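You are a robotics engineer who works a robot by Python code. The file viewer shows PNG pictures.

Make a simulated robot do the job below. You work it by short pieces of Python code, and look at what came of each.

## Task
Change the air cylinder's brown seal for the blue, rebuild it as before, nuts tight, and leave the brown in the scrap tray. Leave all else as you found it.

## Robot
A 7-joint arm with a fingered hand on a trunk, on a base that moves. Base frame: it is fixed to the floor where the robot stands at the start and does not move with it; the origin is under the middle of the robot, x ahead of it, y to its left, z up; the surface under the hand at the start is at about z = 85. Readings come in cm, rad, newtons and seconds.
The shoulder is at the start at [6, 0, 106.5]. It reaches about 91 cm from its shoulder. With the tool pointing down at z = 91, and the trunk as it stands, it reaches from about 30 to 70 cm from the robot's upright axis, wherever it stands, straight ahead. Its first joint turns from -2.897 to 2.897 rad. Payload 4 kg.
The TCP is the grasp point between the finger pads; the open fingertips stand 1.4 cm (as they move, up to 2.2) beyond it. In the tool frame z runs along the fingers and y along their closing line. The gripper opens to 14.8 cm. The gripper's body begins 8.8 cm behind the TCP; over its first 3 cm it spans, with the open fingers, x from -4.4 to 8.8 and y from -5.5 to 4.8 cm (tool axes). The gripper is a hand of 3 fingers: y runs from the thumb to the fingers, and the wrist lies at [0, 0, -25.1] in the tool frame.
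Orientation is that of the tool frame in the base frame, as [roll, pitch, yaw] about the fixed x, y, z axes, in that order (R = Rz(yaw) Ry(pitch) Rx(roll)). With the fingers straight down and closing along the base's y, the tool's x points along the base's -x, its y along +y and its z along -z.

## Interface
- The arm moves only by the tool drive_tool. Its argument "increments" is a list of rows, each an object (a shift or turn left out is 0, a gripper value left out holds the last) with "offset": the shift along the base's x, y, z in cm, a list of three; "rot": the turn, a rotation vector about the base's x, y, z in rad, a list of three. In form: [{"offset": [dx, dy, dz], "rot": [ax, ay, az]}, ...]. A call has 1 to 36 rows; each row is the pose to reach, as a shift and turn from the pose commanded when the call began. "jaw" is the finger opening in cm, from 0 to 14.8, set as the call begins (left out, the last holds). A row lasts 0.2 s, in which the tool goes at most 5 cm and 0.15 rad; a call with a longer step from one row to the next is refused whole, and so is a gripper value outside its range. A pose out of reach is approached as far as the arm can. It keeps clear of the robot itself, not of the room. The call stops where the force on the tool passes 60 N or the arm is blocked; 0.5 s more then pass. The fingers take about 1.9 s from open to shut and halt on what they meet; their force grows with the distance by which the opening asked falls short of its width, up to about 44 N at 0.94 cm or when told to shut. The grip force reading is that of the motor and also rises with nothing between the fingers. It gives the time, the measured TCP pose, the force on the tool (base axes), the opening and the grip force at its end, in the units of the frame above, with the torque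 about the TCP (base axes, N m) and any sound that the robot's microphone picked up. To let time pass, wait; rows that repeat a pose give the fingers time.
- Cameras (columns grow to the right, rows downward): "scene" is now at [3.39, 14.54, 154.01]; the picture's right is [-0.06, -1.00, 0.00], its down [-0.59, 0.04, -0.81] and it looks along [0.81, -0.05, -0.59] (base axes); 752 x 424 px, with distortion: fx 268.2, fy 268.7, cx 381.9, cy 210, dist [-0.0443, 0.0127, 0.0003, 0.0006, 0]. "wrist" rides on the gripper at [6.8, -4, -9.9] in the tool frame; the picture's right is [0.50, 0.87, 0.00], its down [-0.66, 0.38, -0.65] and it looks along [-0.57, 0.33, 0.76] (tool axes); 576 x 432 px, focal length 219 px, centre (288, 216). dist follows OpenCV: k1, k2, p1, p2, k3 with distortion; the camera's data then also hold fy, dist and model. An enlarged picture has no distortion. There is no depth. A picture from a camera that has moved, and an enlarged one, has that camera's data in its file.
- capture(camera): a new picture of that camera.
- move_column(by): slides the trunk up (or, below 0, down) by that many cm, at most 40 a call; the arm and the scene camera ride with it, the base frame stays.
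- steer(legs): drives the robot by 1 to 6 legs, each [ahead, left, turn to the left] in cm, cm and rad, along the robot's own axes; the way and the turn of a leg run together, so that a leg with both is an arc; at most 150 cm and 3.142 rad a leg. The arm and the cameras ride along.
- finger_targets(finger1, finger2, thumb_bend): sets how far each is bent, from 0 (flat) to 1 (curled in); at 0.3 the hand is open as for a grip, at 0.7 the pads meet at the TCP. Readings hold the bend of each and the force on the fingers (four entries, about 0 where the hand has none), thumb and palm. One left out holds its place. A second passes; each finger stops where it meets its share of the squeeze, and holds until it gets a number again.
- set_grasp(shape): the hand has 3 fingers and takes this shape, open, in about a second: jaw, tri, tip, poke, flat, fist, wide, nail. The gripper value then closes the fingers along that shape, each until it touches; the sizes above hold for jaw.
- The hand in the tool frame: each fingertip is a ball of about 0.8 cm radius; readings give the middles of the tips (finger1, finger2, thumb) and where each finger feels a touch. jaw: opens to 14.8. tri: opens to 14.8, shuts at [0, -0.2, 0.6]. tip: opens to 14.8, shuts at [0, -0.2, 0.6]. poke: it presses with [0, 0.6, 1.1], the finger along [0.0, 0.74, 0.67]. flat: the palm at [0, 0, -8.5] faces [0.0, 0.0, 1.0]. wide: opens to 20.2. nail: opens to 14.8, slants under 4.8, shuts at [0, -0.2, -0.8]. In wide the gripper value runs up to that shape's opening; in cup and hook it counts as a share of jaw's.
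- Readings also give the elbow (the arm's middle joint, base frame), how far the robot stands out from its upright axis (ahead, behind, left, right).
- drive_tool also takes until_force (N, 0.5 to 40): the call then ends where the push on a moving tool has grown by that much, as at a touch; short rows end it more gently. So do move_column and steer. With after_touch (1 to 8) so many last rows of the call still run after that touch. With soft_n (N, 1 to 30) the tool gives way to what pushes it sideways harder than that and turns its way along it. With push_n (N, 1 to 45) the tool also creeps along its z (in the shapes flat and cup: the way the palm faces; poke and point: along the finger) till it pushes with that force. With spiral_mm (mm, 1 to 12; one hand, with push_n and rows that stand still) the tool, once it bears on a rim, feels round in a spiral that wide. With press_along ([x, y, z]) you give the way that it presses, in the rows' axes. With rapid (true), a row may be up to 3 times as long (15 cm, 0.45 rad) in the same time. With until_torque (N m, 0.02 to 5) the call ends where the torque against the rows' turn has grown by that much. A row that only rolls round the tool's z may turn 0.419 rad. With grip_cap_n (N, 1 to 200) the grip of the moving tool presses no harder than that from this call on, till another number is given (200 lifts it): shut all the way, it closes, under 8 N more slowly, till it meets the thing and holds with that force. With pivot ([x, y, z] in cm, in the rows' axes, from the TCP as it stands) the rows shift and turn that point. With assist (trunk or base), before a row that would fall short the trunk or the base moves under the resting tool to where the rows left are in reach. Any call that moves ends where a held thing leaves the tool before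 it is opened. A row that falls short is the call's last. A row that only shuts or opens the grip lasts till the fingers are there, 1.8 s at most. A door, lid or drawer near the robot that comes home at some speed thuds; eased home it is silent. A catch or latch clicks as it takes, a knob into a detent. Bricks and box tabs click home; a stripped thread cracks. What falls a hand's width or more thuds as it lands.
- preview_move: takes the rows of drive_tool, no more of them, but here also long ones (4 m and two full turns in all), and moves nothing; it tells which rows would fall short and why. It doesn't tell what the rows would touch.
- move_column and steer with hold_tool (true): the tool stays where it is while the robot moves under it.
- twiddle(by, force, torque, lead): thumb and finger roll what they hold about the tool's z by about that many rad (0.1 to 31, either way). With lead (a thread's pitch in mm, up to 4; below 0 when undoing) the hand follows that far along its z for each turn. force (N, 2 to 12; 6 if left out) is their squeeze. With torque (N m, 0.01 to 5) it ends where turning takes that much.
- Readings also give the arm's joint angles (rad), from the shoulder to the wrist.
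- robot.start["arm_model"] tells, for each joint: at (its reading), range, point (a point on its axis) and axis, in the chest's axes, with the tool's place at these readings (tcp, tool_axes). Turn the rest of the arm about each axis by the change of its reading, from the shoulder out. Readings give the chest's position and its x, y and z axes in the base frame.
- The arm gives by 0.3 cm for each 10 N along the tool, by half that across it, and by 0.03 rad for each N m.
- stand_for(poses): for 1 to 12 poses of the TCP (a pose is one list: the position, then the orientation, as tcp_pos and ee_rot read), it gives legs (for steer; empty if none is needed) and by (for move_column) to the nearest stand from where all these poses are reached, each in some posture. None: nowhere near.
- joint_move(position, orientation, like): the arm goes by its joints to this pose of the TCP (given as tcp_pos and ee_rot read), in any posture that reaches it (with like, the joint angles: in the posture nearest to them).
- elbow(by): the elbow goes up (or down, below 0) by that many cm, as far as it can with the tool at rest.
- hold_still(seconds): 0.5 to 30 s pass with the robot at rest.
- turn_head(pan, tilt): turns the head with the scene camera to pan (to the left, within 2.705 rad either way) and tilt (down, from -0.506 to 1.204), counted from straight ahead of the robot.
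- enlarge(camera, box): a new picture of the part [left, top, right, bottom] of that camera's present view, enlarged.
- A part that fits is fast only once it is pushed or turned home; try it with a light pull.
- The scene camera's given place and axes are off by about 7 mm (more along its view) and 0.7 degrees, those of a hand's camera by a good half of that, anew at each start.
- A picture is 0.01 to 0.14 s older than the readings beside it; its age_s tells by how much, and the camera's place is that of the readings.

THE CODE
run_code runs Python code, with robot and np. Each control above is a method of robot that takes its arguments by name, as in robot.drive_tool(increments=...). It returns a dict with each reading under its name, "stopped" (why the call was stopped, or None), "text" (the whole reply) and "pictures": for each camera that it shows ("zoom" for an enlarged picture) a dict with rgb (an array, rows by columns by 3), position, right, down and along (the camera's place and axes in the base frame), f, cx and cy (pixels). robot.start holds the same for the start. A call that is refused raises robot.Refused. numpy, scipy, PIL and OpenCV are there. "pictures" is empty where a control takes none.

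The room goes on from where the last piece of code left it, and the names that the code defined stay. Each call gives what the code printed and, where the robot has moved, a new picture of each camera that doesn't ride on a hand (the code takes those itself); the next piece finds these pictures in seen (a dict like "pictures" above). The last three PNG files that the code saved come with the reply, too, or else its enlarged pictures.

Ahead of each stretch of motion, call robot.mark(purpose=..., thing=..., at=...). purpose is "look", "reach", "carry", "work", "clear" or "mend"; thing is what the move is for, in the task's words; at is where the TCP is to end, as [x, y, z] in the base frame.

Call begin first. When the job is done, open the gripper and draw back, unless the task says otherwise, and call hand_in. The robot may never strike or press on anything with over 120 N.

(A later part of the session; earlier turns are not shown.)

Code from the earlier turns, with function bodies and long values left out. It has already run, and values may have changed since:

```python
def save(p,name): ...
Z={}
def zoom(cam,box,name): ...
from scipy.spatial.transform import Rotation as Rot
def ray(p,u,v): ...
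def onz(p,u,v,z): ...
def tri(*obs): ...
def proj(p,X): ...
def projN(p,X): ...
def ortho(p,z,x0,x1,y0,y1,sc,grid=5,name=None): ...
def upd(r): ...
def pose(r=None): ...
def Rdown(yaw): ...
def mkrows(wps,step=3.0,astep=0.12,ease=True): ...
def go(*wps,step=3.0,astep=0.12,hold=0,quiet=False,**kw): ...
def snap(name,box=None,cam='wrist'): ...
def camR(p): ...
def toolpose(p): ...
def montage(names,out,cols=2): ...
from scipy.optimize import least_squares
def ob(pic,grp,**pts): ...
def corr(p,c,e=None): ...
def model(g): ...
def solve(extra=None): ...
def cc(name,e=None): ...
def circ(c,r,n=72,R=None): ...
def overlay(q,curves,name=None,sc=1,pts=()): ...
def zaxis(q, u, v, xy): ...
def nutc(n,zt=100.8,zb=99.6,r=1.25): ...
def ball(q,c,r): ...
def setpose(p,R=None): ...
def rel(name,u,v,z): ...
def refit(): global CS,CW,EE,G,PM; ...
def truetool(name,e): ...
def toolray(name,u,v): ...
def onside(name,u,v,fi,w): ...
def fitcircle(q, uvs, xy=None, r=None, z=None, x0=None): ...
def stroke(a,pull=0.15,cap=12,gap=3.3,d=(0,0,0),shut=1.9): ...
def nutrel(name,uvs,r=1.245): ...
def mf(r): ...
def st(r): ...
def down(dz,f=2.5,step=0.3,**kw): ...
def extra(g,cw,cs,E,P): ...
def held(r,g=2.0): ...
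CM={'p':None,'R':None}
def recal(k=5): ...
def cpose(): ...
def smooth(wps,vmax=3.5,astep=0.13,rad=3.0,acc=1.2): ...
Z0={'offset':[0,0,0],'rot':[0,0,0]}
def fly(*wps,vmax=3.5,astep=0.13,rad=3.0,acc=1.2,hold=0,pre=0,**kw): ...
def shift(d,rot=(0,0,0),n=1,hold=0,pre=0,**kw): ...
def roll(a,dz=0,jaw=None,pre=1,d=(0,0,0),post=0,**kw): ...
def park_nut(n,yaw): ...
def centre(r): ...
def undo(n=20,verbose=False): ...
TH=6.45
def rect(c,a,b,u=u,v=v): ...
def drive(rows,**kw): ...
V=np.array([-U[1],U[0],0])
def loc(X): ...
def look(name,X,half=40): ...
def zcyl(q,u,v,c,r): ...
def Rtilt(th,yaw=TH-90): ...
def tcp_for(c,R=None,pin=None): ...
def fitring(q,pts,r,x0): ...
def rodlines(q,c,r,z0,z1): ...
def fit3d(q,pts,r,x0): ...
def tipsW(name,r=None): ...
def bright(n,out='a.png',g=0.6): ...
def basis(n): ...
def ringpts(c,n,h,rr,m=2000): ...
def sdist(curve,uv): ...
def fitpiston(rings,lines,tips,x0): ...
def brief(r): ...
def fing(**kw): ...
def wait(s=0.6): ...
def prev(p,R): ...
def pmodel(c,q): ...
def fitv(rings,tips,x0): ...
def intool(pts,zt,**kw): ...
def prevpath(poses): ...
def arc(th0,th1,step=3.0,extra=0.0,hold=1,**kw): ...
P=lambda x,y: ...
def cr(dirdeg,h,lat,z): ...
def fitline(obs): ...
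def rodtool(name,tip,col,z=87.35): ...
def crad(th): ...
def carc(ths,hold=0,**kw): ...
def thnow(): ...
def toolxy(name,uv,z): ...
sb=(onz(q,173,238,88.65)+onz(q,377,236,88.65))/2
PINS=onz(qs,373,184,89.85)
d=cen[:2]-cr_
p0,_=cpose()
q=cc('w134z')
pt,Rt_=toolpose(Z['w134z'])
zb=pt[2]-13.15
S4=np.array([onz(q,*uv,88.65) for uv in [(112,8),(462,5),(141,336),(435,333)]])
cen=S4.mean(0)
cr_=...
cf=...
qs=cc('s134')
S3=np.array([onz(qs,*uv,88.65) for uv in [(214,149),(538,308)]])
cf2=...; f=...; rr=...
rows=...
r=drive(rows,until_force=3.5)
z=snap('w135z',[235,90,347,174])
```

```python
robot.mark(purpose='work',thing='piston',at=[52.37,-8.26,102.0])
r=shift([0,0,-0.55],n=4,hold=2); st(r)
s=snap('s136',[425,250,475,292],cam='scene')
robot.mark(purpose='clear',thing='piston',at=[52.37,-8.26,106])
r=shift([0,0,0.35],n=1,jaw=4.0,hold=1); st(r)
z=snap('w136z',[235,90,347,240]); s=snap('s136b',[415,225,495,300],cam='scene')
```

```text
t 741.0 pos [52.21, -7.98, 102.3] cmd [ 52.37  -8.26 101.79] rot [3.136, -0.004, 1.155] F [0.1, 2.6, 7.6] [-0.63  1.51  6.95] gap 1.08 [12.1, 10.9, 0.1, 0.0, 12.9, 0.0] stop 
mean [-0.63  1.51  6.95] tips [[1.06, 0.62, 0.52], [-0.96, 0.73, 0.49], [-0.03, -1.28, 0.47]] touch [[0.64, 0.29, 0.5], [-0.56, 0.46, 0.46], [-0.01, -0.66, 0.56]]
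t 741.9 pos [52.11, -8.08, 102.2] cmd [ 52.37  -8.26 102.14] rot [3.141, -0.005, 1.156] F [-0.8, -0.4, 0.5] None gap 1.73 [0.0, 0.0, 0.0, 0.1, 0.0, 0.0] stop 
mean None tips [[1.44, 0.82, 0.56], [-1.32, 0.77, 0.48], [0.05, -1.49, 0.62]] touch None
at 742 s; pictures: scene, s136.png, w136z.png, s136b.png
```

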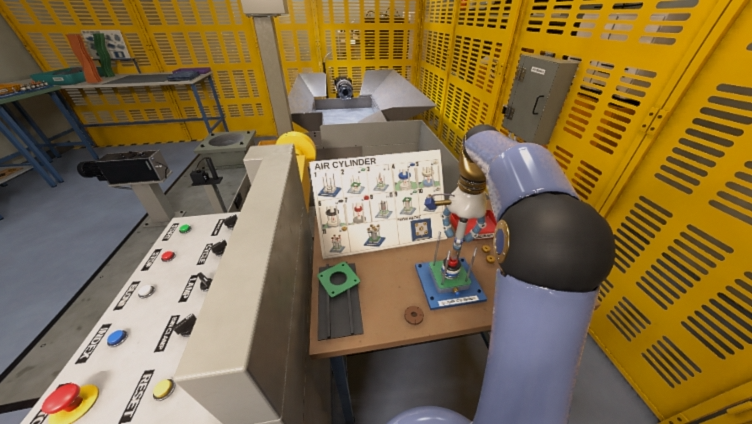

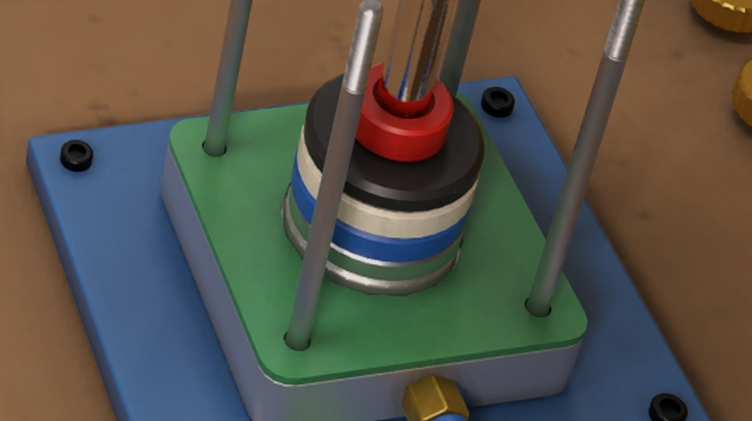

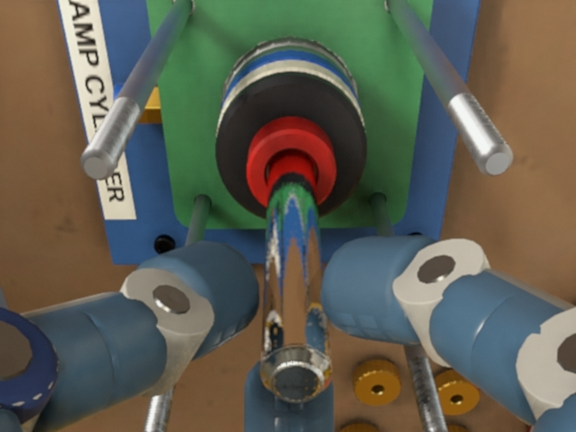

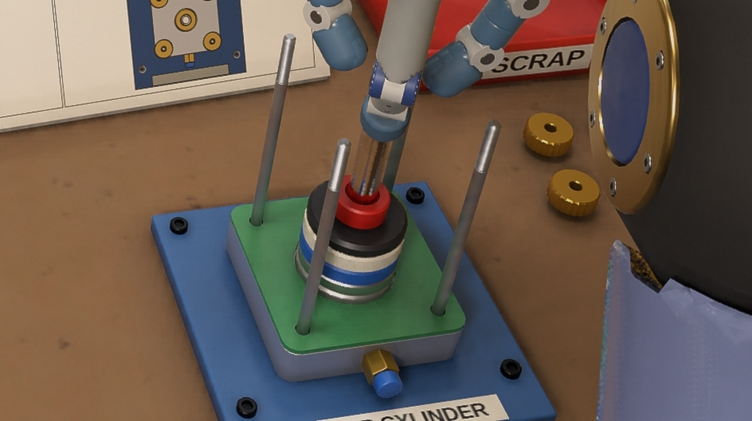

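```python
e0=CM['p']-pose()[0]; c0_=r['chest position'][2]; z0_=pose()[0][2]
r=upd(robot.move_column(by=8)); brief(r); st(r)
CM['p']=CM['p']+[0,0,r['chest position'][2]-c0_]; print(CM['p'],pose()[0],r['chest position'])
RTH=Rdown(TH)
print(prevpath([([56.3,-35,100],RTH),([56.3,-35,92.9],RTH),([56.3,-35,100],RTH),([54,-25,113],RTH),([52.3,-8.3,113],RTH),([52.3,-8.3,96.6],RTH)]))
s=snap('s137',[480,225,600,315],cam='scene'); p=snap('w137')
```

```text
t 743.7 pos [52.22, -7.95, 110.01] cmd [ 52.37  -8.26 102.14] rot [3.141, -0.003, 1.156] F [-0.3, -0.3, 0.0] None gap 4.07 [0.1, 0.1, 0.1, 0.0, 0.1, 0.1] stop 
mean None tips [[2.4, 1.4, 0.59], [-2.33, 1.38, 0.65], [-0.01, -2.75, 0.66]] touch None
[ 52.374  -8.255 110.079] [ 52.22  -7.95 110.01] [0.12, -0.04, 108.03]
every row is in reach
fingertips at the last pose, as now bent (base frame): [[49.6, -7.0, 96.0], [54.4, -6.4, 96.0], [52.4, -10.9, 96.0]]
at 744 s; pictures: scene, s137.png, w137.png
```

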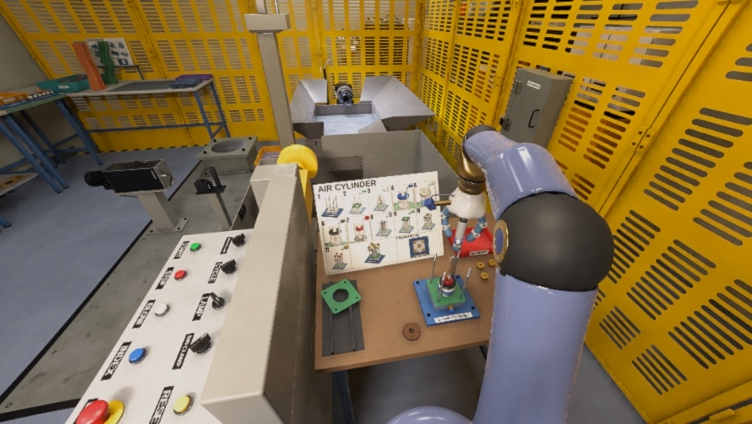

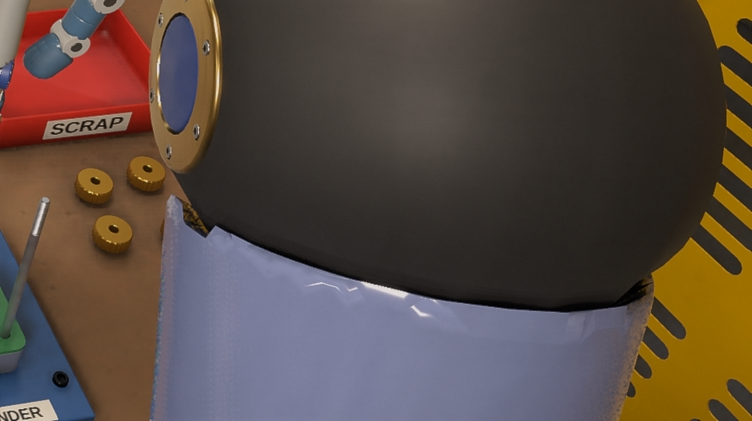

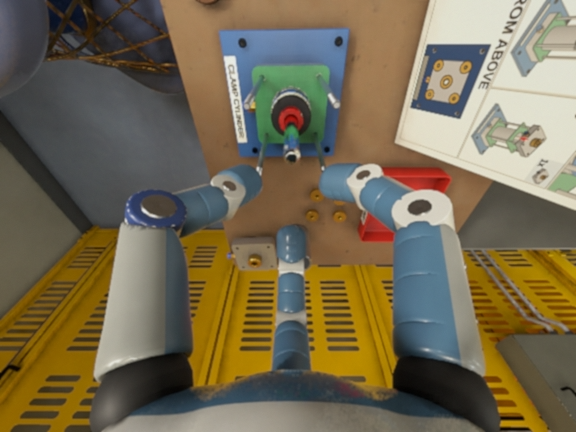

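```python
robot.mark(purpose='reach',thing='tube',at=[56.3,-35,92.9])
r=fly(([54.5,-25,109],Rdown(-25)),([56.3,-35,103],RTH),([56.3,-35,96.0],RTH),jaw=7.2,vmax=3.5,rad=5,hold=1); st(r)
z=look('w138z',[56.3,-34.7,93.5],half=80)
```

```text
t 748.6 pos [56.28, -34.85, 95.98] cmd [ 56.3 -35.   96. ] rot [-3.137, -0.006, -3.032] F [0.4, -0.1, -0.3] None gap 7.23 [0.0, 0.1, 0.0, 0.1, 0.0, 0.0] stop 
mean None tips [[3.83, 2.21, 0.61], [-3.8, 2.17, 0.63], [0.02, -4.44, 0.61]] touch None
at 749 s; pictures: scene, w138z.png
```

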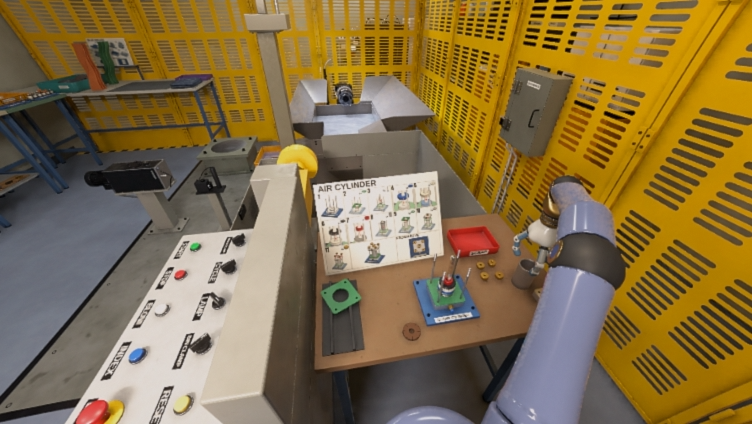

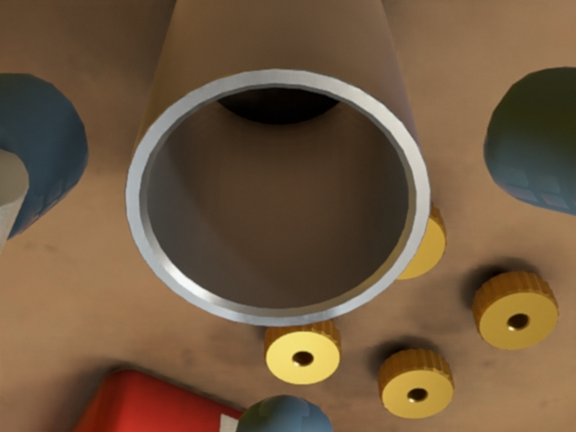

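```python
q=cc('w138z'); pt,Rt_=toolpose(Z['w138z'])
O=[(126,200),(145,132),(200,87),(277,70),(355,88),(410,135),(431,200),(412,262),(355,308),(280,325),(200,305),(145,260)]
(ct,rt,zt),f=fitcircle(q,O,r=2.82,x0=[56.3,-34.7,93.5]); print(ct,zt,f)
(ct,rt,zt),f=fitcircle(q,O,z=93.55,x0=[56.3,-34.7,2.8]); print(ct,rt,f,pt)
off=Rt_.inv().apply(np.r_[ct,93.55]-pt); print(off)
d=RTH.apply([off[0]-0.03,off[1]-0.45,0]); p0,_=cpose(); print(d)
r=fly([p0[0]+d[0],p0[1]+d[1],92.9],vmax=1.3,acc=0.6)
r=drive([Z0]*3,jaw=0,grip_cap_n=12); brief(r); st(r); print(centre(r))
z=snap('w139z',[205,150,385,285])
```

```text
[ 56.295 -34.938] 93.62194033020977 [ 0.007  0.03   0.001 -0.018 -0.02  -0.015  0.012  0.04  -0.003 -0.011 -0.042  0.019]
[ 56.334 -34.911] 2.836306212506008 [ 0.007  0.03   0.001 -0.018 -0.02  -0.015  0.012  0.04  -0.003 -0.011 -0.043  0.02 ] [ 56.241 -34.89   95.97 ]
[-0.098 -0.013  2.42 ]
[ 0.179 -0.446 -0.   ]
t 749.9 pos [56.45, -35.35, 92.96] cmd [ 56.48 -35.45  92.9 ] rot [-3.137, -0.006, -3.032] F [1.0, -0.7, 0.1] None gap 7.23 [0.0, 0.1, 0.1, 0.0, 0.0, 0.1] stop 
t 751.9 pos [56.46, -35.35, 92.91] cmd [ 56.48 -35.45  92.9 ] rot [-3.137, -0.006, -3.032] F [-0.5, 0.2, -0.7] [ 0.05 -0.06  0.07] gap 5.25 [9.3, 9.7, 0.0, 0.0, 8.2, 0.0] stop 
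mean [ 0.05 -0.06  0.07] tips [[3.11, 1.64, 0.49], [-3.31, 1.85, 0.56], [0.01, -2.74, 0.41]] touch [[2.59, 1.63, 0.51], [-2.78, 1.75, 0.5], [-0.06, -2.2, 0.52]]
[0.044 0.681 0.   ]
at 752 s; pictures: scene, w139z.png
```

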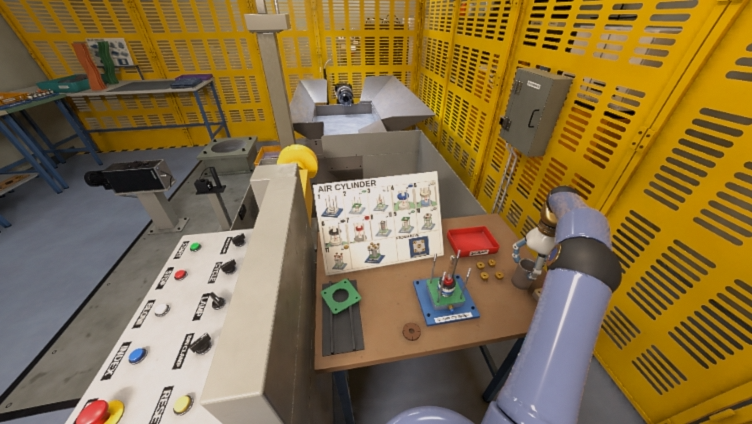

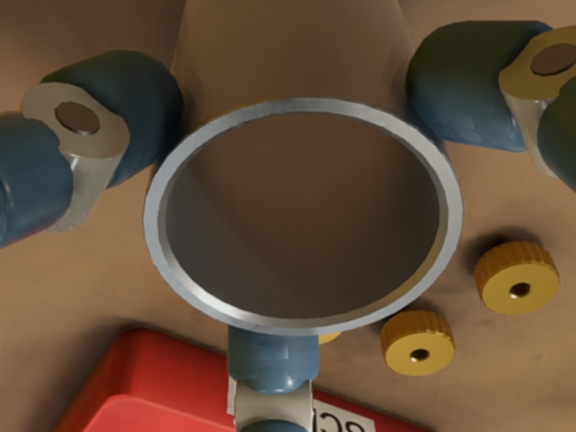

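```python
q=cc('w139z'); pt,Rt_=toolpose(Z['w139z'])
O=[(143,218),(160,162),(215,116),(303,97),(390,116),(446,162),(464,215),(446,270),(390,318),(303,336),(215,316),(162,272)]
(ct,rt,zt),f=fitcircle(q,O,z=93.55,x0=[56.3,-34.7,2.8]); print(ct,rt,f,pt, Rt_.inv().apply(np.r_[ct,93.55]-pt))
print(fit3d(q,O,2.83,[56.3,-34.7,93.5]))
s=snap('s139',[495,230,565,305],cam='scene'); p=snap('w139')
```

```text
[ 56.344 -34.763] 2.848471181873118 [ 0.01   0.043  0.041 -0.005 -0.037 -0.037 -0.004  0.014  0.063 -0.003 -0.047 -0.038] [ 56.455 -35.358  92.885] [ 0.049  0.6   -0.667]
(array([ 56.324, -34.816,  93.601]), array([ 1.225, -1.725]), array([ 0.  ,  0.  ,  0.  , -0.01,  0.  ,  0.  ,  0.01, -0.02,  0.01, -0.  ,  0.  , -0.  ]))
at 752 s; pictures: s139.png, w139.png
```

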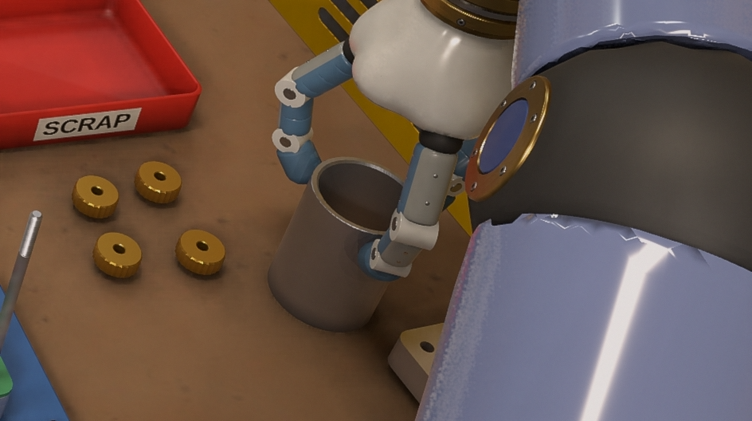

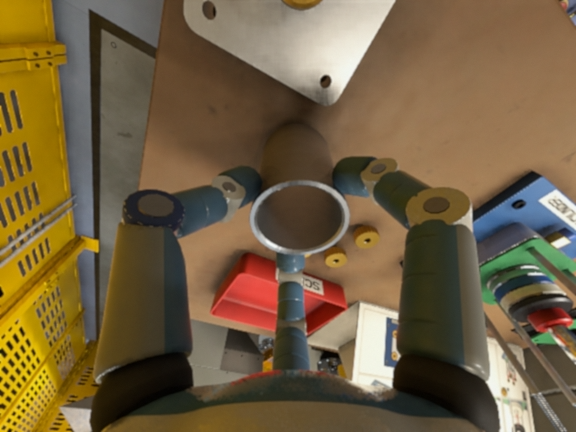

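```python
d=RTH.apply([0.03,0.27,0])
r=drive([Z0]+[{'offset':list(map(float,d))}]*2,jaw=6.8); brief(r); st(r)
z=snap('w140a',[205,150,385,285])
r=drive([Z0]*3,jaw=0,grip_cap_n=12); brief(r); st(r); print(centre(r))
z=snap('w140z',[205,150,385,285])
```

```text
t 753.5 pos [56.34, -35.02, 92.88] cmd [ 56.42 -35.18  92.9 ] rot [-3.135, -0.004, -3.032] F [0.1, 0.1, 0.0] None gap 6.9 [0.0, 0.0, 0.0, 0.0, 0.1, 0.0] stop 
mean None tips [[3.6, 2.09, 0.62], [-3.7, 2.12, 0.58], [0.02, -4.19, 0.53]] touch None
t 755.1 pos [56.33, -35.01, 92.83] cmd [ 56.42 -35.18  92.9 ] rot [-3.137, -0.004, -3.032] F [-0.7, 0.4, -0.2] [-0.04  0.14 -0.03] gap 5.24 [10.3, 10.2, 0.0, 0.0, 9.1, 0.0] stop 
mean [-0.04  0.14 -0.03] tips [[2.91, 1.66, 0.53], [-3.25, 1.84, 0.62], [-0.02, -3.15, 0.53]] touch [[2.51, 1.49, 0.56], [-2.87, 1.58, 0.65], [-0.12, -2.51, 0.46]]
[0.153 0.426 0.   ]
at 755 s; pictures: scene, w140a.png, w140z.png
```

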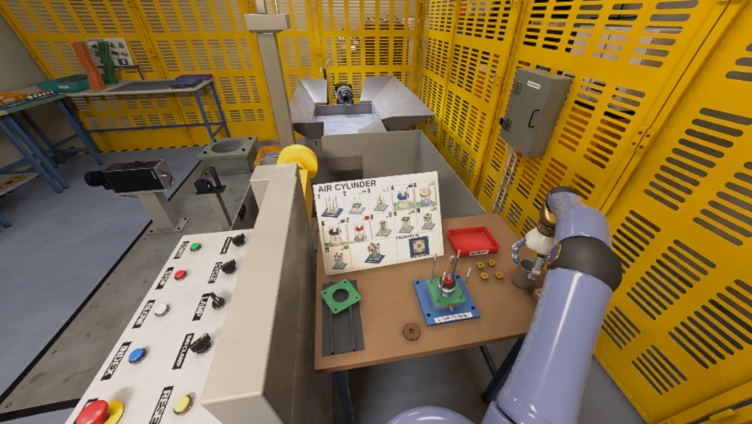

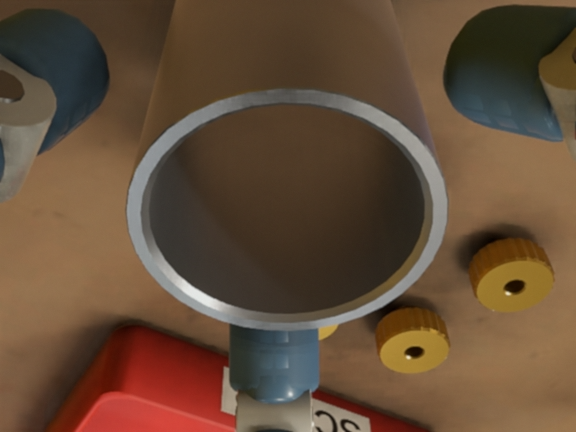

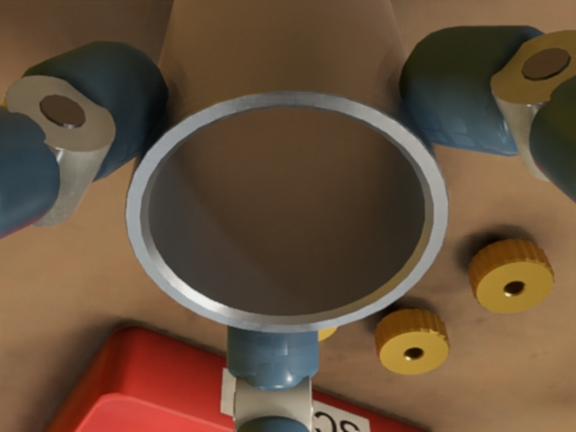

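```python
q=cc('w140z'); pt,Rt_=toolpose(Z['w140z'])
O=[(126,208),(143,155),(198,110),(287,93),(374,110),(430,155),(448,208),(430,264),(374,313),(287,332),(198,313),(143,266)]
(ct,rt,zt),f=fitcircle(q,O,z=93.55,x0=[56.3,-34.7,2.8]); TOFF=Rt_.inv().apply(np.r_[ct,93.55]-pt); print(TOFF,rt,pt)
p0,_=cpose(); o=RTH.apply([TOFF[0],TOFF[1],0]); tg=np.array([52.36,-8.05,0])-o; print(tg)
robot.mark(purpose='carry',thing='tube',at=[float(tg[0]),float(tg[1]),96.5])
r=fly([p0[0],p0[1],99],[54.8,-26,113],[tg[0],tg[1],113],vmax=3,acc=0.7,rad=4,hold=2); st(r)
z=snap('w141z',[205,150,385,285]); z=snap('w141b',[215,70,365,182]); s=snap('s141',[415,205,495,300],cam='scene')
```

```text
[ 0.023  0.258 -0.708] 2.8286077254620405 [ 56.499 -35.145  92.843]
[52.412 -8.304 -0.   ]
t 759.2 pos [52.28, -8.26, 113.06] cmd [ 52.41  -8.3  113.  ] rot [-3.135, -0.004, -3.032] F [0.1, -0.4, -2.3] [-0.03 -0.18 -1.36] gap 5.2 [11.1, 10.8, 0.0, 0.0, 8.4, 0.0] stop 
mean [-0.03 -0.18 -1.36] tips [[2.91, 1.66, 0.53], [-3.27, 1.85, 0.6], [0.02, -2.95, 0.46]] touch [[2.48, 1.51, 0.5], [-2.89, 1.57, 0.62], [-0.09, -2.5, 0.48]]
at 759 s; pictures: scene, w141z.png, w141b.png, s141.png
```

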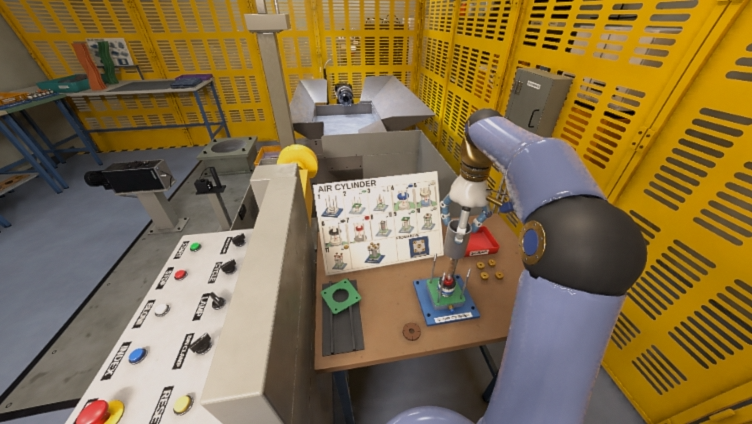

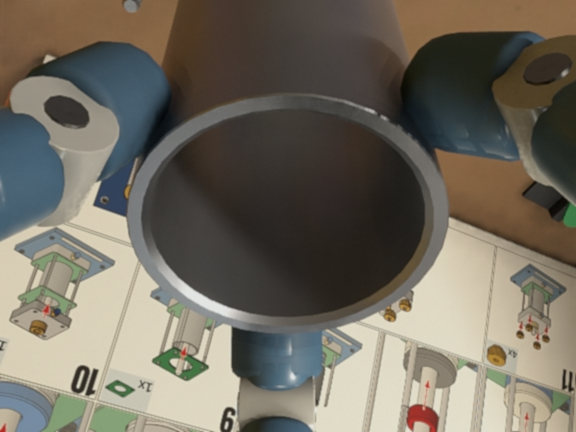

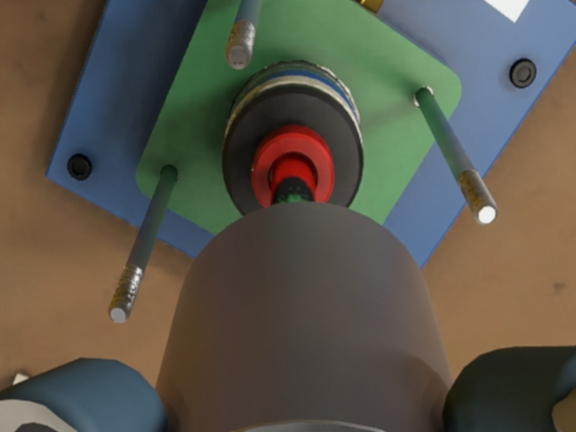

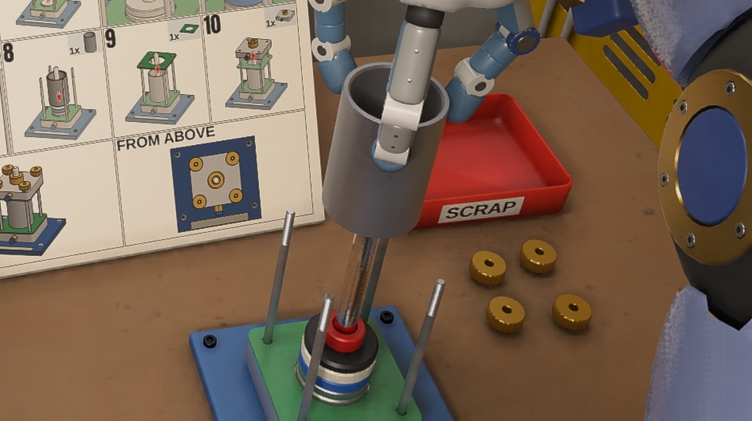

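```python
q=cc('w141b'); pt,Rt_=toolpose(Z['w141b']); zb=pt[2]-7.85
TB=[(183,285),(200,250),(240,217),(305,202),(370,218),(410,250),(428,285)]
(cb,_,_),f=fitcircle(q,TB,z=zb,r=2.83,x0=[52.3,-8]); print('bottom',cb,f,pt)
(ck,rk,_),f=fitcircle(q,[(222,160),(232,118),(260,92),(293,85),(330,95),(355,125),(363,160),(355,195),(232,195)],z=92.4,x0=[52.3,-8,2.4]); print('black',ck,rk,f)
print('stud mid',(onz(q,119,315,101.45)+onz(q,487,214,101.45))/2)
d=ck-cb; print(d)
p0,_=cpose()
r=fly([p0[0]+d[0]*0.8,p0[1]+d[1]*0.8,101.1],vmax=1.6,acc=0.6,hold=2); st(r)
z=snap('w142b',[225,85,365,190]); s=snap('s142',[420,258,475,305],cam='scene')
```

```text
bottom [52.226 -7.725] [ 0.021  0.041  0.004 -0.046 -0.03   0.029  0.048] [ 52.332  -8.063 113.051]
black [52.296 -7.962] 2.3967337882654567 [ 0.008  0.049  0.012 -0.038 -0.002 -0.017  0.003  0.028 -0.045]
stud mid [ 52.328  -7.869 101.45 ]
[ 0.07  -0.237]
t 761.7 pos [52.3, -8.48, 101.14] cmd [ 52.47  -8.49 101.1 ] rot [-3.135, -0.004, -3.032] F [-0.1, 0.0, -1.6] [-0.28  0.43 -1.53] gap 5.19 [11.2, 10.9, 0.0, 0.1, 8.3, 0.0] stop 
mean [-0.28  0.43 -1.53] tips [[2.91, 1.66, 0.53], [-3.15, 2.03, 0.55], [0.02, -2.95, 0.46]] touch [[2.47, 1.52, 0.49], [-2.77, 1.71, 0.57], [-0.1, -2.46, 0.54]]
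at 762 s; pictures: scene, w142b.png, s142.png
```

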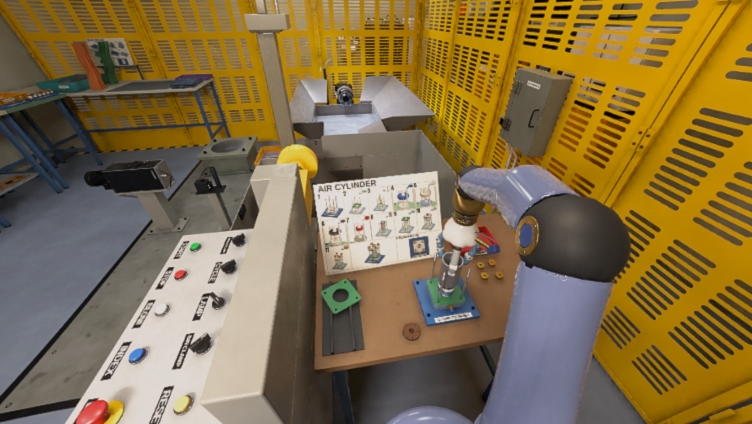

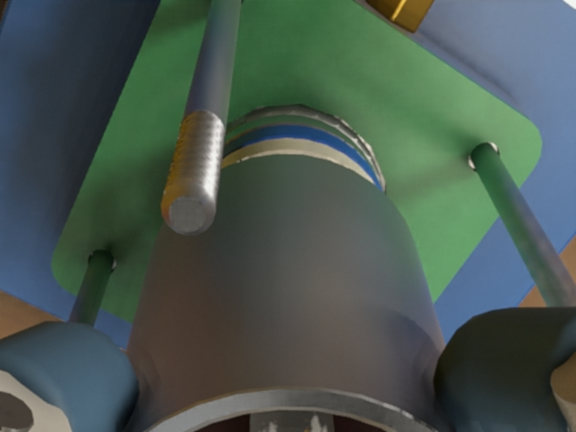

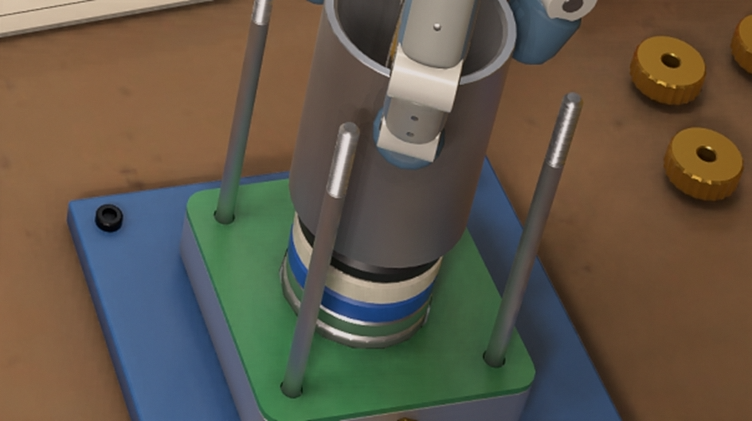

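```python
q=cc('w142b'); pt,Rt_=toolpose(Z['w142b']); zb=pt[2]-7.85; print(pt,zb)
(cb,_,_),f=fitcircle(q,[(228,166),(260,156),(290,153),(330,162),(365,179),(390,200),(410,235)],z=zb,r=2.83,x0=[52.3,-8]); print('bottom',cb,f)
(cw,_,_),f=fitcircle(q,[(225,158),(255,143),(295,137),(335,148),(365,170),(380,187)],z=90.9,r=2.42,x0=[52.3,-8]); print('white',cw,f)
print('studs',(onz(q,102,262,88.65)+onz(q,485,155,88.65))/2)
qs=cc('s142')
(cb2,_,_),f=fitcircle(qs,[(290,195),(302,228),(340,257),(385,268),(430,262),(458,243),(468,220)],z=zb,r=2.83,x0=[52.3,-8]); print('bottom scene',cb2,f)
(cw2,_,_),f=fitcircle(qs,[(293,245),(305,270),(335,293),(370,303),(405,299),(430,283)],z=90.9,r=2.42,x0=[52.3,-8]); print('white scene',cw2,f)
print('studs',(onz(qs,225,219,88.65)+onz(qs,494,360,88.65))/2)
```

```text
[ 52.403  -8.465 101.134] 93.2836604419794
bottom [52.356 -8.109] [-0.002  0.002  0.016 -0.019 -0.009  0.016 -0.002]
white [52.28  -8.014] [ 0.008 -0.004  0.006 -0.012 -0.015  0.022]
studs [52.282 -8.023 88.65 ]
bottom scene [52.259 -8.058] [ 0.008  0.096  0.023 -0.067 -0.049  0.041  0.095]
white scene [52.335 -8.023] [-0.009  0.025  0.001 -0.013 -0.017  0.025]
studs [52.229 -8.039 88.65 ]
at 762 s; pictures: none, as the robot has not moved
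```

```python
robot.mark(purpose='work',thing='tube',at=[52.45,-8.43,96.5])
rows=[{'offset':[-0.02,0.06,-0.25*(k+1)]} for k in range(20)]
r=drive(rows,until_force=5); brief(r); st(r)
z=snap('w143b',[205,85,385,285]); s=snap('s143',[420,258,475,305],cam='scene')
```

```text
t 766.3 pos [52.29, -8.33, 96.65] cmd [52.45 -8.43 96.65] rot [-3.135, -0.006, -3.032] F [-0.4, -1.6, -1.6] None gap 5.21 [10.7, 11.3, 0.0, 0.1, 8.6, 0.0] stop stopped in row 20: the force on the tool changed by as much as was ask
mean None tips [[2.91, 1.66, 0.53], [-3.21, 2.0, 0.46], [0.02, -2.95, 0.46]] touch [[2.44, 1.47, 0.51], [-2.88, 1.6, 0.56], [-0.06, -2.4, 0.48]]
at 766 s; pictures: scene, w143b.png, s143.png
```

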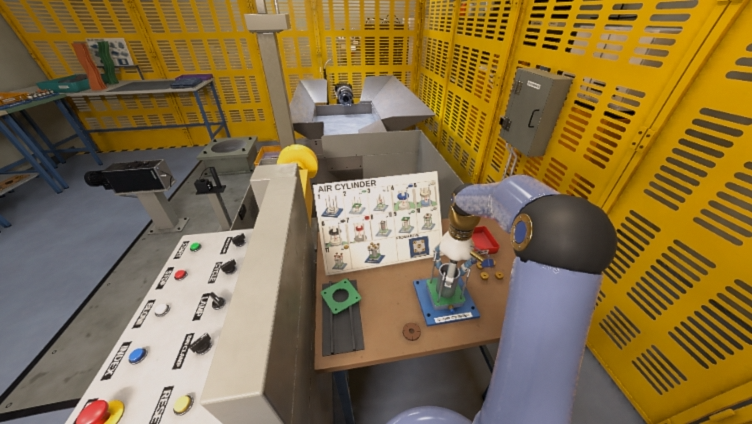

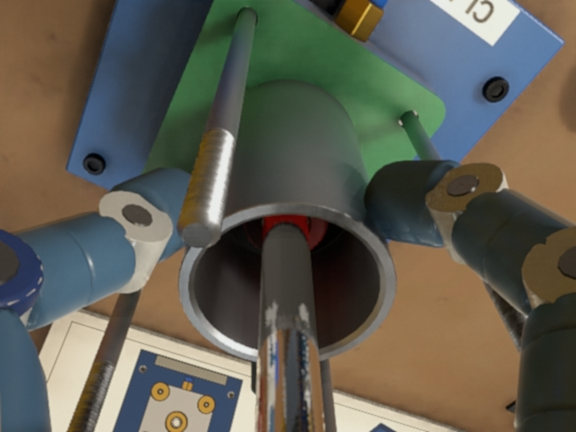

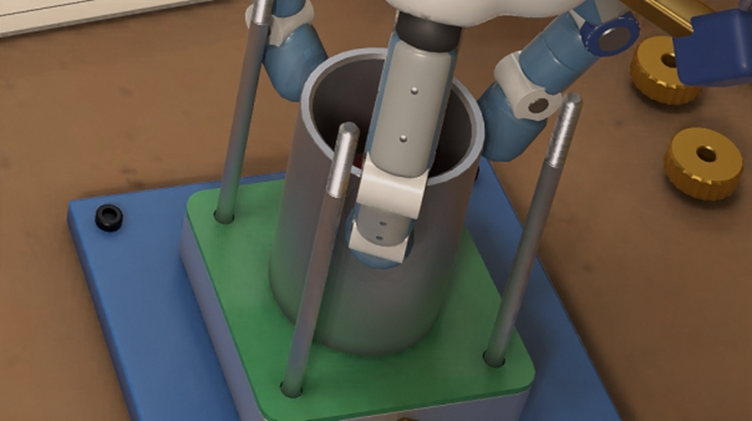

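```python
r=shift([0,0.04,-0.5],n=3,hold=2); st(r)
z=snap('w144a',[205,150,385,285]); print(toolpose(z)[0])
robot.mark(purpose='clear',thing='tube',at=[52.45,-8.4,106])
r=shift([0,0,0.35],n=1,jaw=6.9,hold=2); st(r)
z=snap('w144z',[205,150,385,285]); s=snap('s144',[310,268,380,328],cam='scene')
```

```text
t 767.6 pos [52.12, -8.3, 96.42] cmd [52.45 -8.39 96.15] rot [-3.135, -0.004, -3.032] F [-3.5, -0.5, 7.3] [-2.35 -0.37  8.74] gap 5.29 [11.8, 11.6, 0.1, 0.1, 9.4, 0.0] stop 
mean [-2.35 -0.37  8.74] tips [[2.91, 1.66, 0.53], [-3.19, 1.85, 0.43], [0.02, -2.95, 0.46]] touch [[2.41, 1.49, 0.48], [-2.81, 1.65, 0.49], [-0.08, -2.56, 0.5]]
[52.187 -8.257 96.37 ]
t 768.7 pos [52.13, -8.3, 96.39] cmd [52.45 -8.39 96.5 ] rot [-3.137, -0.004, -3.032] F [-0.3, 0.4, 0.3] [-0.33 -0.4   1.13] gap 6.92 [0.0, 0.1, 0.0, 0.1, 0.0, 0.0] stop 
mean [-0.33 -0.4   1.13] tips [[3.61, 2.06, 0.56], [-3.94, 2.27, 0.53], [-0.01, -4.11, 0.6]] touch None
at 769 s; pictures: scene, w144a.png, w144z.png, s144.png
```

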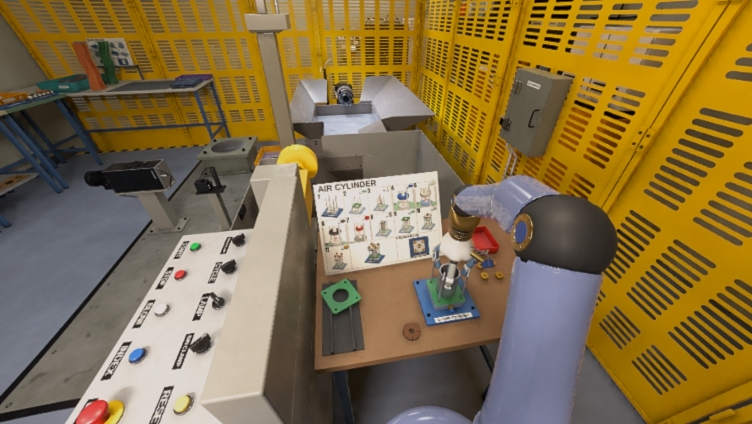

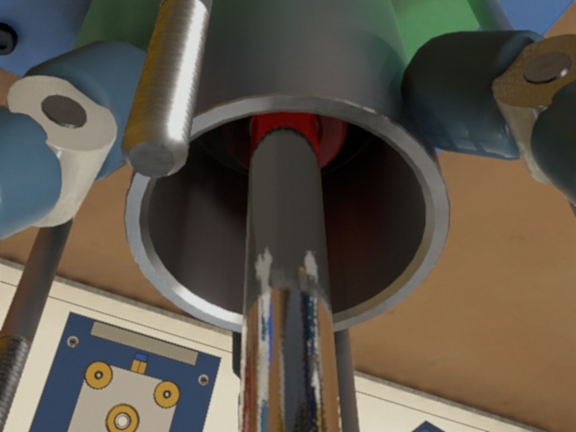

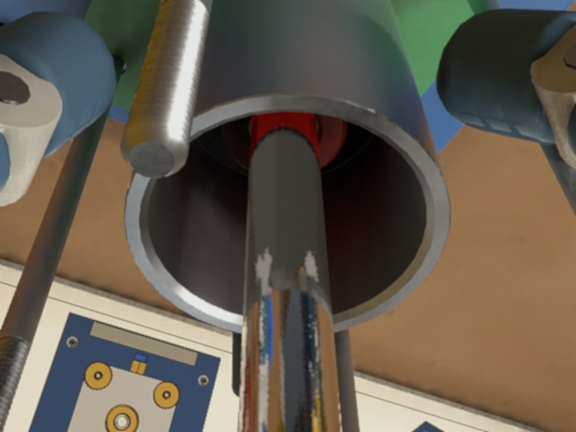

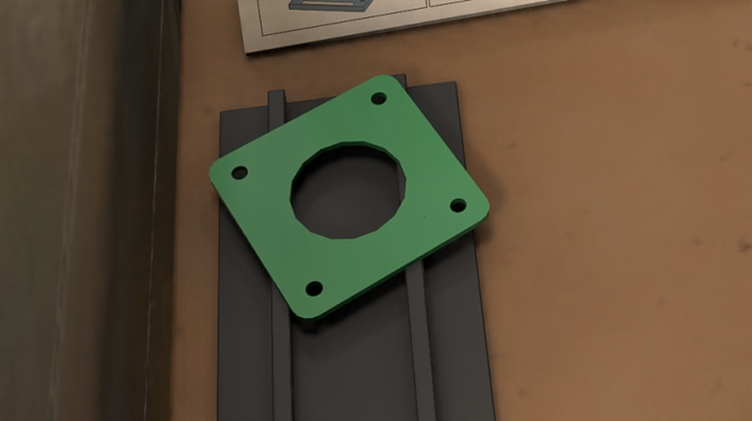

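```python
qs=cc('s144'); Hs=np.array([onz(qs,*uv,86.62) for uv in [(314,288),(239,172),(378,98),(458,205)]]); gc=Hs.mean(0)
def sqyaw(H):  # holes NL, FL, FR, NR
    v=(H[1]-H[0])+(H[2]-H[3]); w=(H[0]-H[3])+(H[1]-H[2]); return np.degrees((np.arctan2(v[1],v[0])+np.arctan2(w[1],w[0])-np.pi/2)/2)
gy=sqyaw(Hs); print(Hs,gc,gy)
RGk=Rdown(gy); p0,_=cpose()
robot.mark(purpose='reach',thing='top gasket',at=[float(gc[0]),float(gc[1]),87.05])
r=fly([p0[0]-0.15,p0[1],106.5],[52.3,-2,107],vmax=2.5,rad=2.0,acc=0.9)
r=fly(([gc[0],gc[1]-3,100],RGk),([gc[0],gc[1],89.8],RGk),jaw=11.8,vmax=3.5,rad=5,hold=1); st(r)
p=snap('w145'); z=snap('w145z',[180,90,400,255])
```

```text
[[48.825 24.689 86.62 ]
 [54.781 28.474 86.62 ]
 [58.52  22.547 86.62 ]
 [52.566 18.756 86.62 ]] [53.673 23.616 86.62 ] 32.348992625727426
t 770.9 pos [51.94, -1.7, 106.92] cmd [ 52.3  -2.  107. ] rot [-3.137, -0.004, -3.03] F [0.2, -0.3, 0.4] None gap 6.97 [0.0, 0.0, 0.0, 0.0, 0.1, 0.1] stop 
t 773.8 pos [53.29, 23.87, 89.65] cmd [53.67 23.62 89.8 ] rot [-3.139, -0.006, -2.575] F [0.4, 0.3, -0.6] None gap 11.53 [0.0, 0.1, 0.0, 0.1, 0.0, 0.1] stop 
mean None tips [[5.78, 3.28, 0.63], [-5.78, 3.29, 0.57], [0.01, -6.72, 0.63]] touch None
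at 774 s; pictures: scene, w145.png, w145z.png
```

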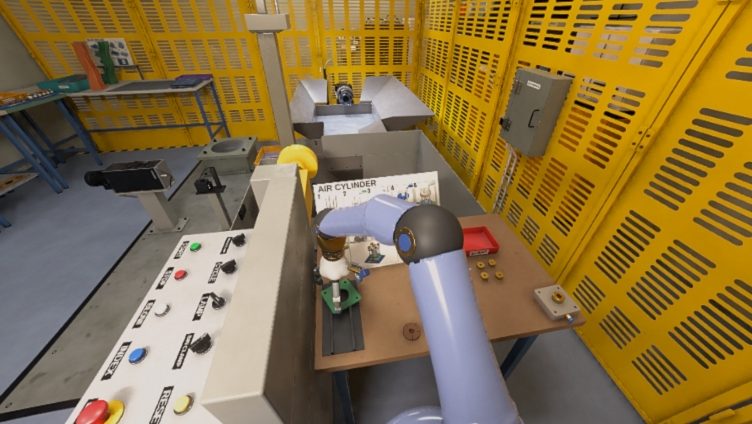

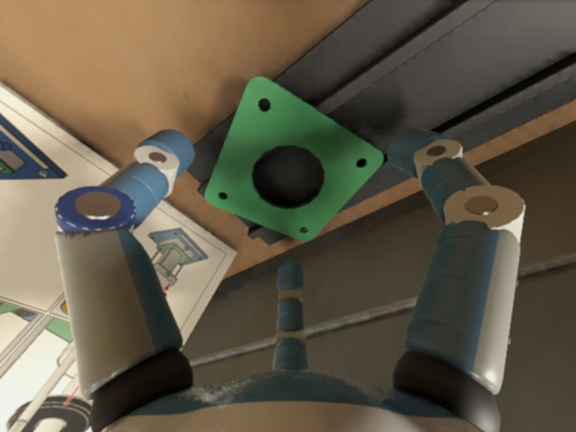

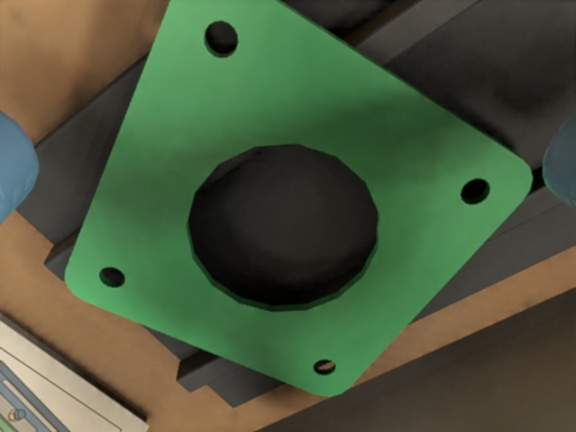

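```python
recal(2)
q=cc('w145z'); pt,Rt_=toolpose(Z['w145z']); Hs=np.array([onz(q,*uv,86.62) for uv in [(475,191),(324,367),(112,277),(221,39)]]); gc=Hs.mean(0); gy2=sqyaw(Hs)
print(gc,gy2,[round(float(np.linalg.norm(Hs[i]-Hs[i-1])),2) for i in range(4)],pt,Rt_.inv().apply(gc-pt))
off=Rt_.inv().apply(gc-pt); d=Rt_.apply([off[0]-0.03,off[1]-0.3,0]); p0,R0=cpose(); print(d, np.degrees(Rt_.as_euler('xyz')[2])+180)
RGk=Rot.from_euler('z',np.radians(gy2-(np.degrees(Rt_.as_euler('xyz')[2])+180)))*R0
r=fly(([p0[0]+d[0],p0[1]+d[1],87.1],RGk),vmax=1.2,acc=0.6,hold=1); st(r)
z=snap('w146a',[170,100,410,280]); print(toolpose(z)[0])
```

```text
recal [-0.371  0.277 -0.115] [-0.005  0.004  0.001]
[53.575 23.501 86.62 ] 32.32623464039119 [6.99, 7.03, 7.0, 7.03] [53.576 23.817 89.75 ] [ 0.152 -0.251  3.132]
[ 0.192 -0.53   0.003] 32.34551503685549
t 775.1 pos [53.7, 23.25, 87.12] cmd [53.49 23.36 87.1 ] rot [-3.139, -0.004, -2.574] F [1.1, 0.3, 0.4] None gap 11.53 [0.1, 0.1, 0.0, 0.0, 0.1, 0.1] stop 
mean None tips [[5.78, 3.28, 0.63], [-5.78, 3.29, 0.57], [0.01, -6.72, 0.63]] touch None
[53.704 23.324 87.147]
at 775 s; pictures: scene, w146a.png
```

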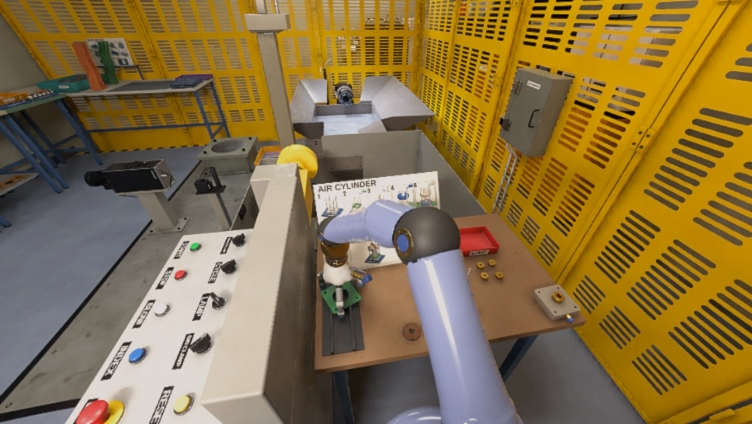

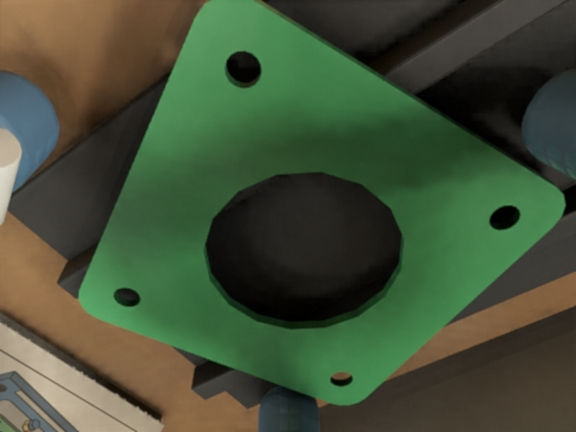

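```python
HP=np.array([[-3.5,3.5,0],[3.5,3.5,0],[3.5,-3.5,0],[-3.5,-3.5,0]])  # NL FL FR NR
def fitsq(name,uvs,x0,flat=False,idx=(0,1,2,3)):
    q=cc(name)
    def f(x):
        R=Rot.from_rotvec([0,0,x[3]])*(Rot.identity() if flat else Rot.from_rotvec([x[4],x[5],0])); out=[]
        for i,uv in zip(idx,uvs): out+=list(proj(q,x[:3]+R.apply(HP[i]))-uv)
        return out
    s=least_squares(f,x0 if flat else np.r_[x0,0,0]); pt,Rt_=toolpose(Z[name]); return s.x[:3],np.degrees(s.x[3:]),Rt_.inv().apply(s.x[:3]-pt),np.round(s.fun,1)
res=fitsq('w146a',[(505,217),(341,378),(127,297),(243,68)],np.r_[gc,np.radians(gy2)],flat=True); print(res)
zt=res[2][2]+0.1; print('mid-plane tool z',zt)
dz=-(zt-0.48); dz=float(np.clip(dz,-0.15,0.1))
r=drive([{'offset':[0,0,dz]}]*2); brief(r)
r=drive([Z0]*4,jaw=0,grip_cap_n=8); brief(r); st(r)
z=snap('w146z',[170,100,410,280])
```

```text
(array([53.412, 23.601, 86.606]), array([32.306]), array([0.095, 0.392, 0.54 ]), array([-0. , -0.1,  0.4,  0.4, -0.2, -0.7, -0.1,  0.3]))
mid-plane tool z 0.639972966395067
t 775.7 pos [53.67, 23.31, 87.12] cmd [53.49 23.36 86.95] rot [-3.139, -0.004, -2.574] F [0.3, 0.8, -1.0] None gap 11.53 [0.1, 0.0, 0.1, 0.0, 0.0, 0.0] stop 
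t 778.5 pos [53.67, 23.32, 87.13] cmd [53.49 23.36 86.95] rot [-3.139, -0.004, -2.574] F [-0.4, 0.0, -0.3] [ 0.1   0.15 -0.25] gap 10.01 [7.2, 7.2, 0.0, 0.0, 2.2, 0.1] stop 
mean [ 0.1   0.15 -0.25] tips [[5.28, 2.75, 0.61], [-5.25, 2.73, 0.59], [0.04, -5.31, 0.57]] touch [[4.74, 2.73, 0.6], [-4.63, 2.67, 0.6], [0.0, -4.59, 0.56]]
at 779 s; pictures: scene, w146z.png
```

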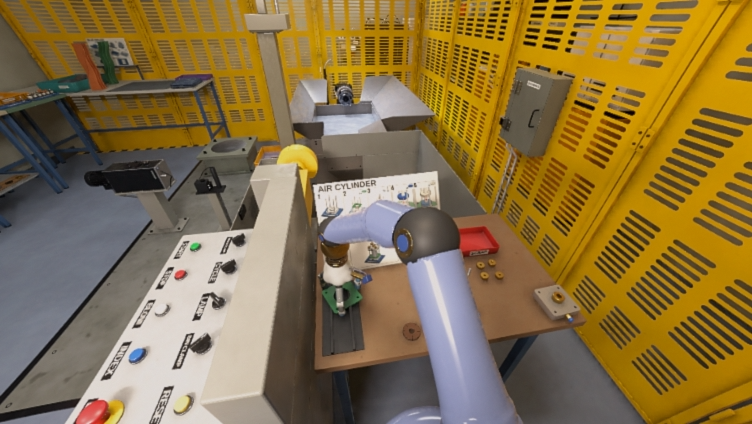

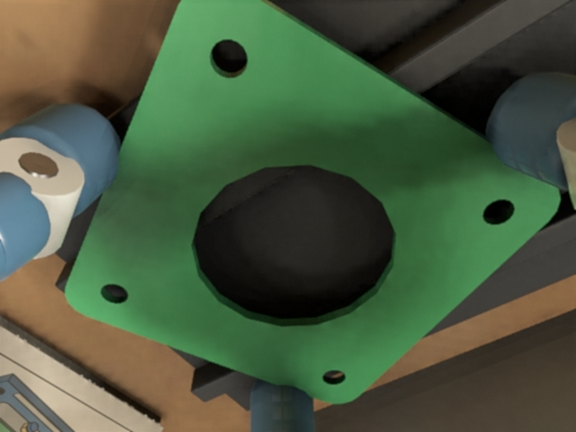

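```python
robot.mark(purpose='carry',thing='top gasket',at=[52.35,-8.1,98.0])
rows=[{'offset':[0,0,z]} for z in (0.3,0.8,1.4,1.8,1.8)]
r=drive(rows); brief(r); st(r)
z=snap('w147z',[170,100,410,280])
```

```text
t 779.7 pos [53.78, 23.28, 88.96] cmd [53.49 23.36 88.75] rot [-3.141, -0.005, -2.574] F [0.2, -0.2, -0.5] None gap 10.01 [7.7, 7.8, 0.0, 0.0, 2.2, 0.0] stop 
mean None tips [[5.3, 2.82, 0.58], [-5.25, 2.73, 0.59], [0.04, -5.31, 0.57]] touch [[4.77, 2.83, 0.56], [-4.73, 2.67, 0.56], [0.0, -4.61, 0.64]]
at 780 s; pictures: scene, w147z.png
```

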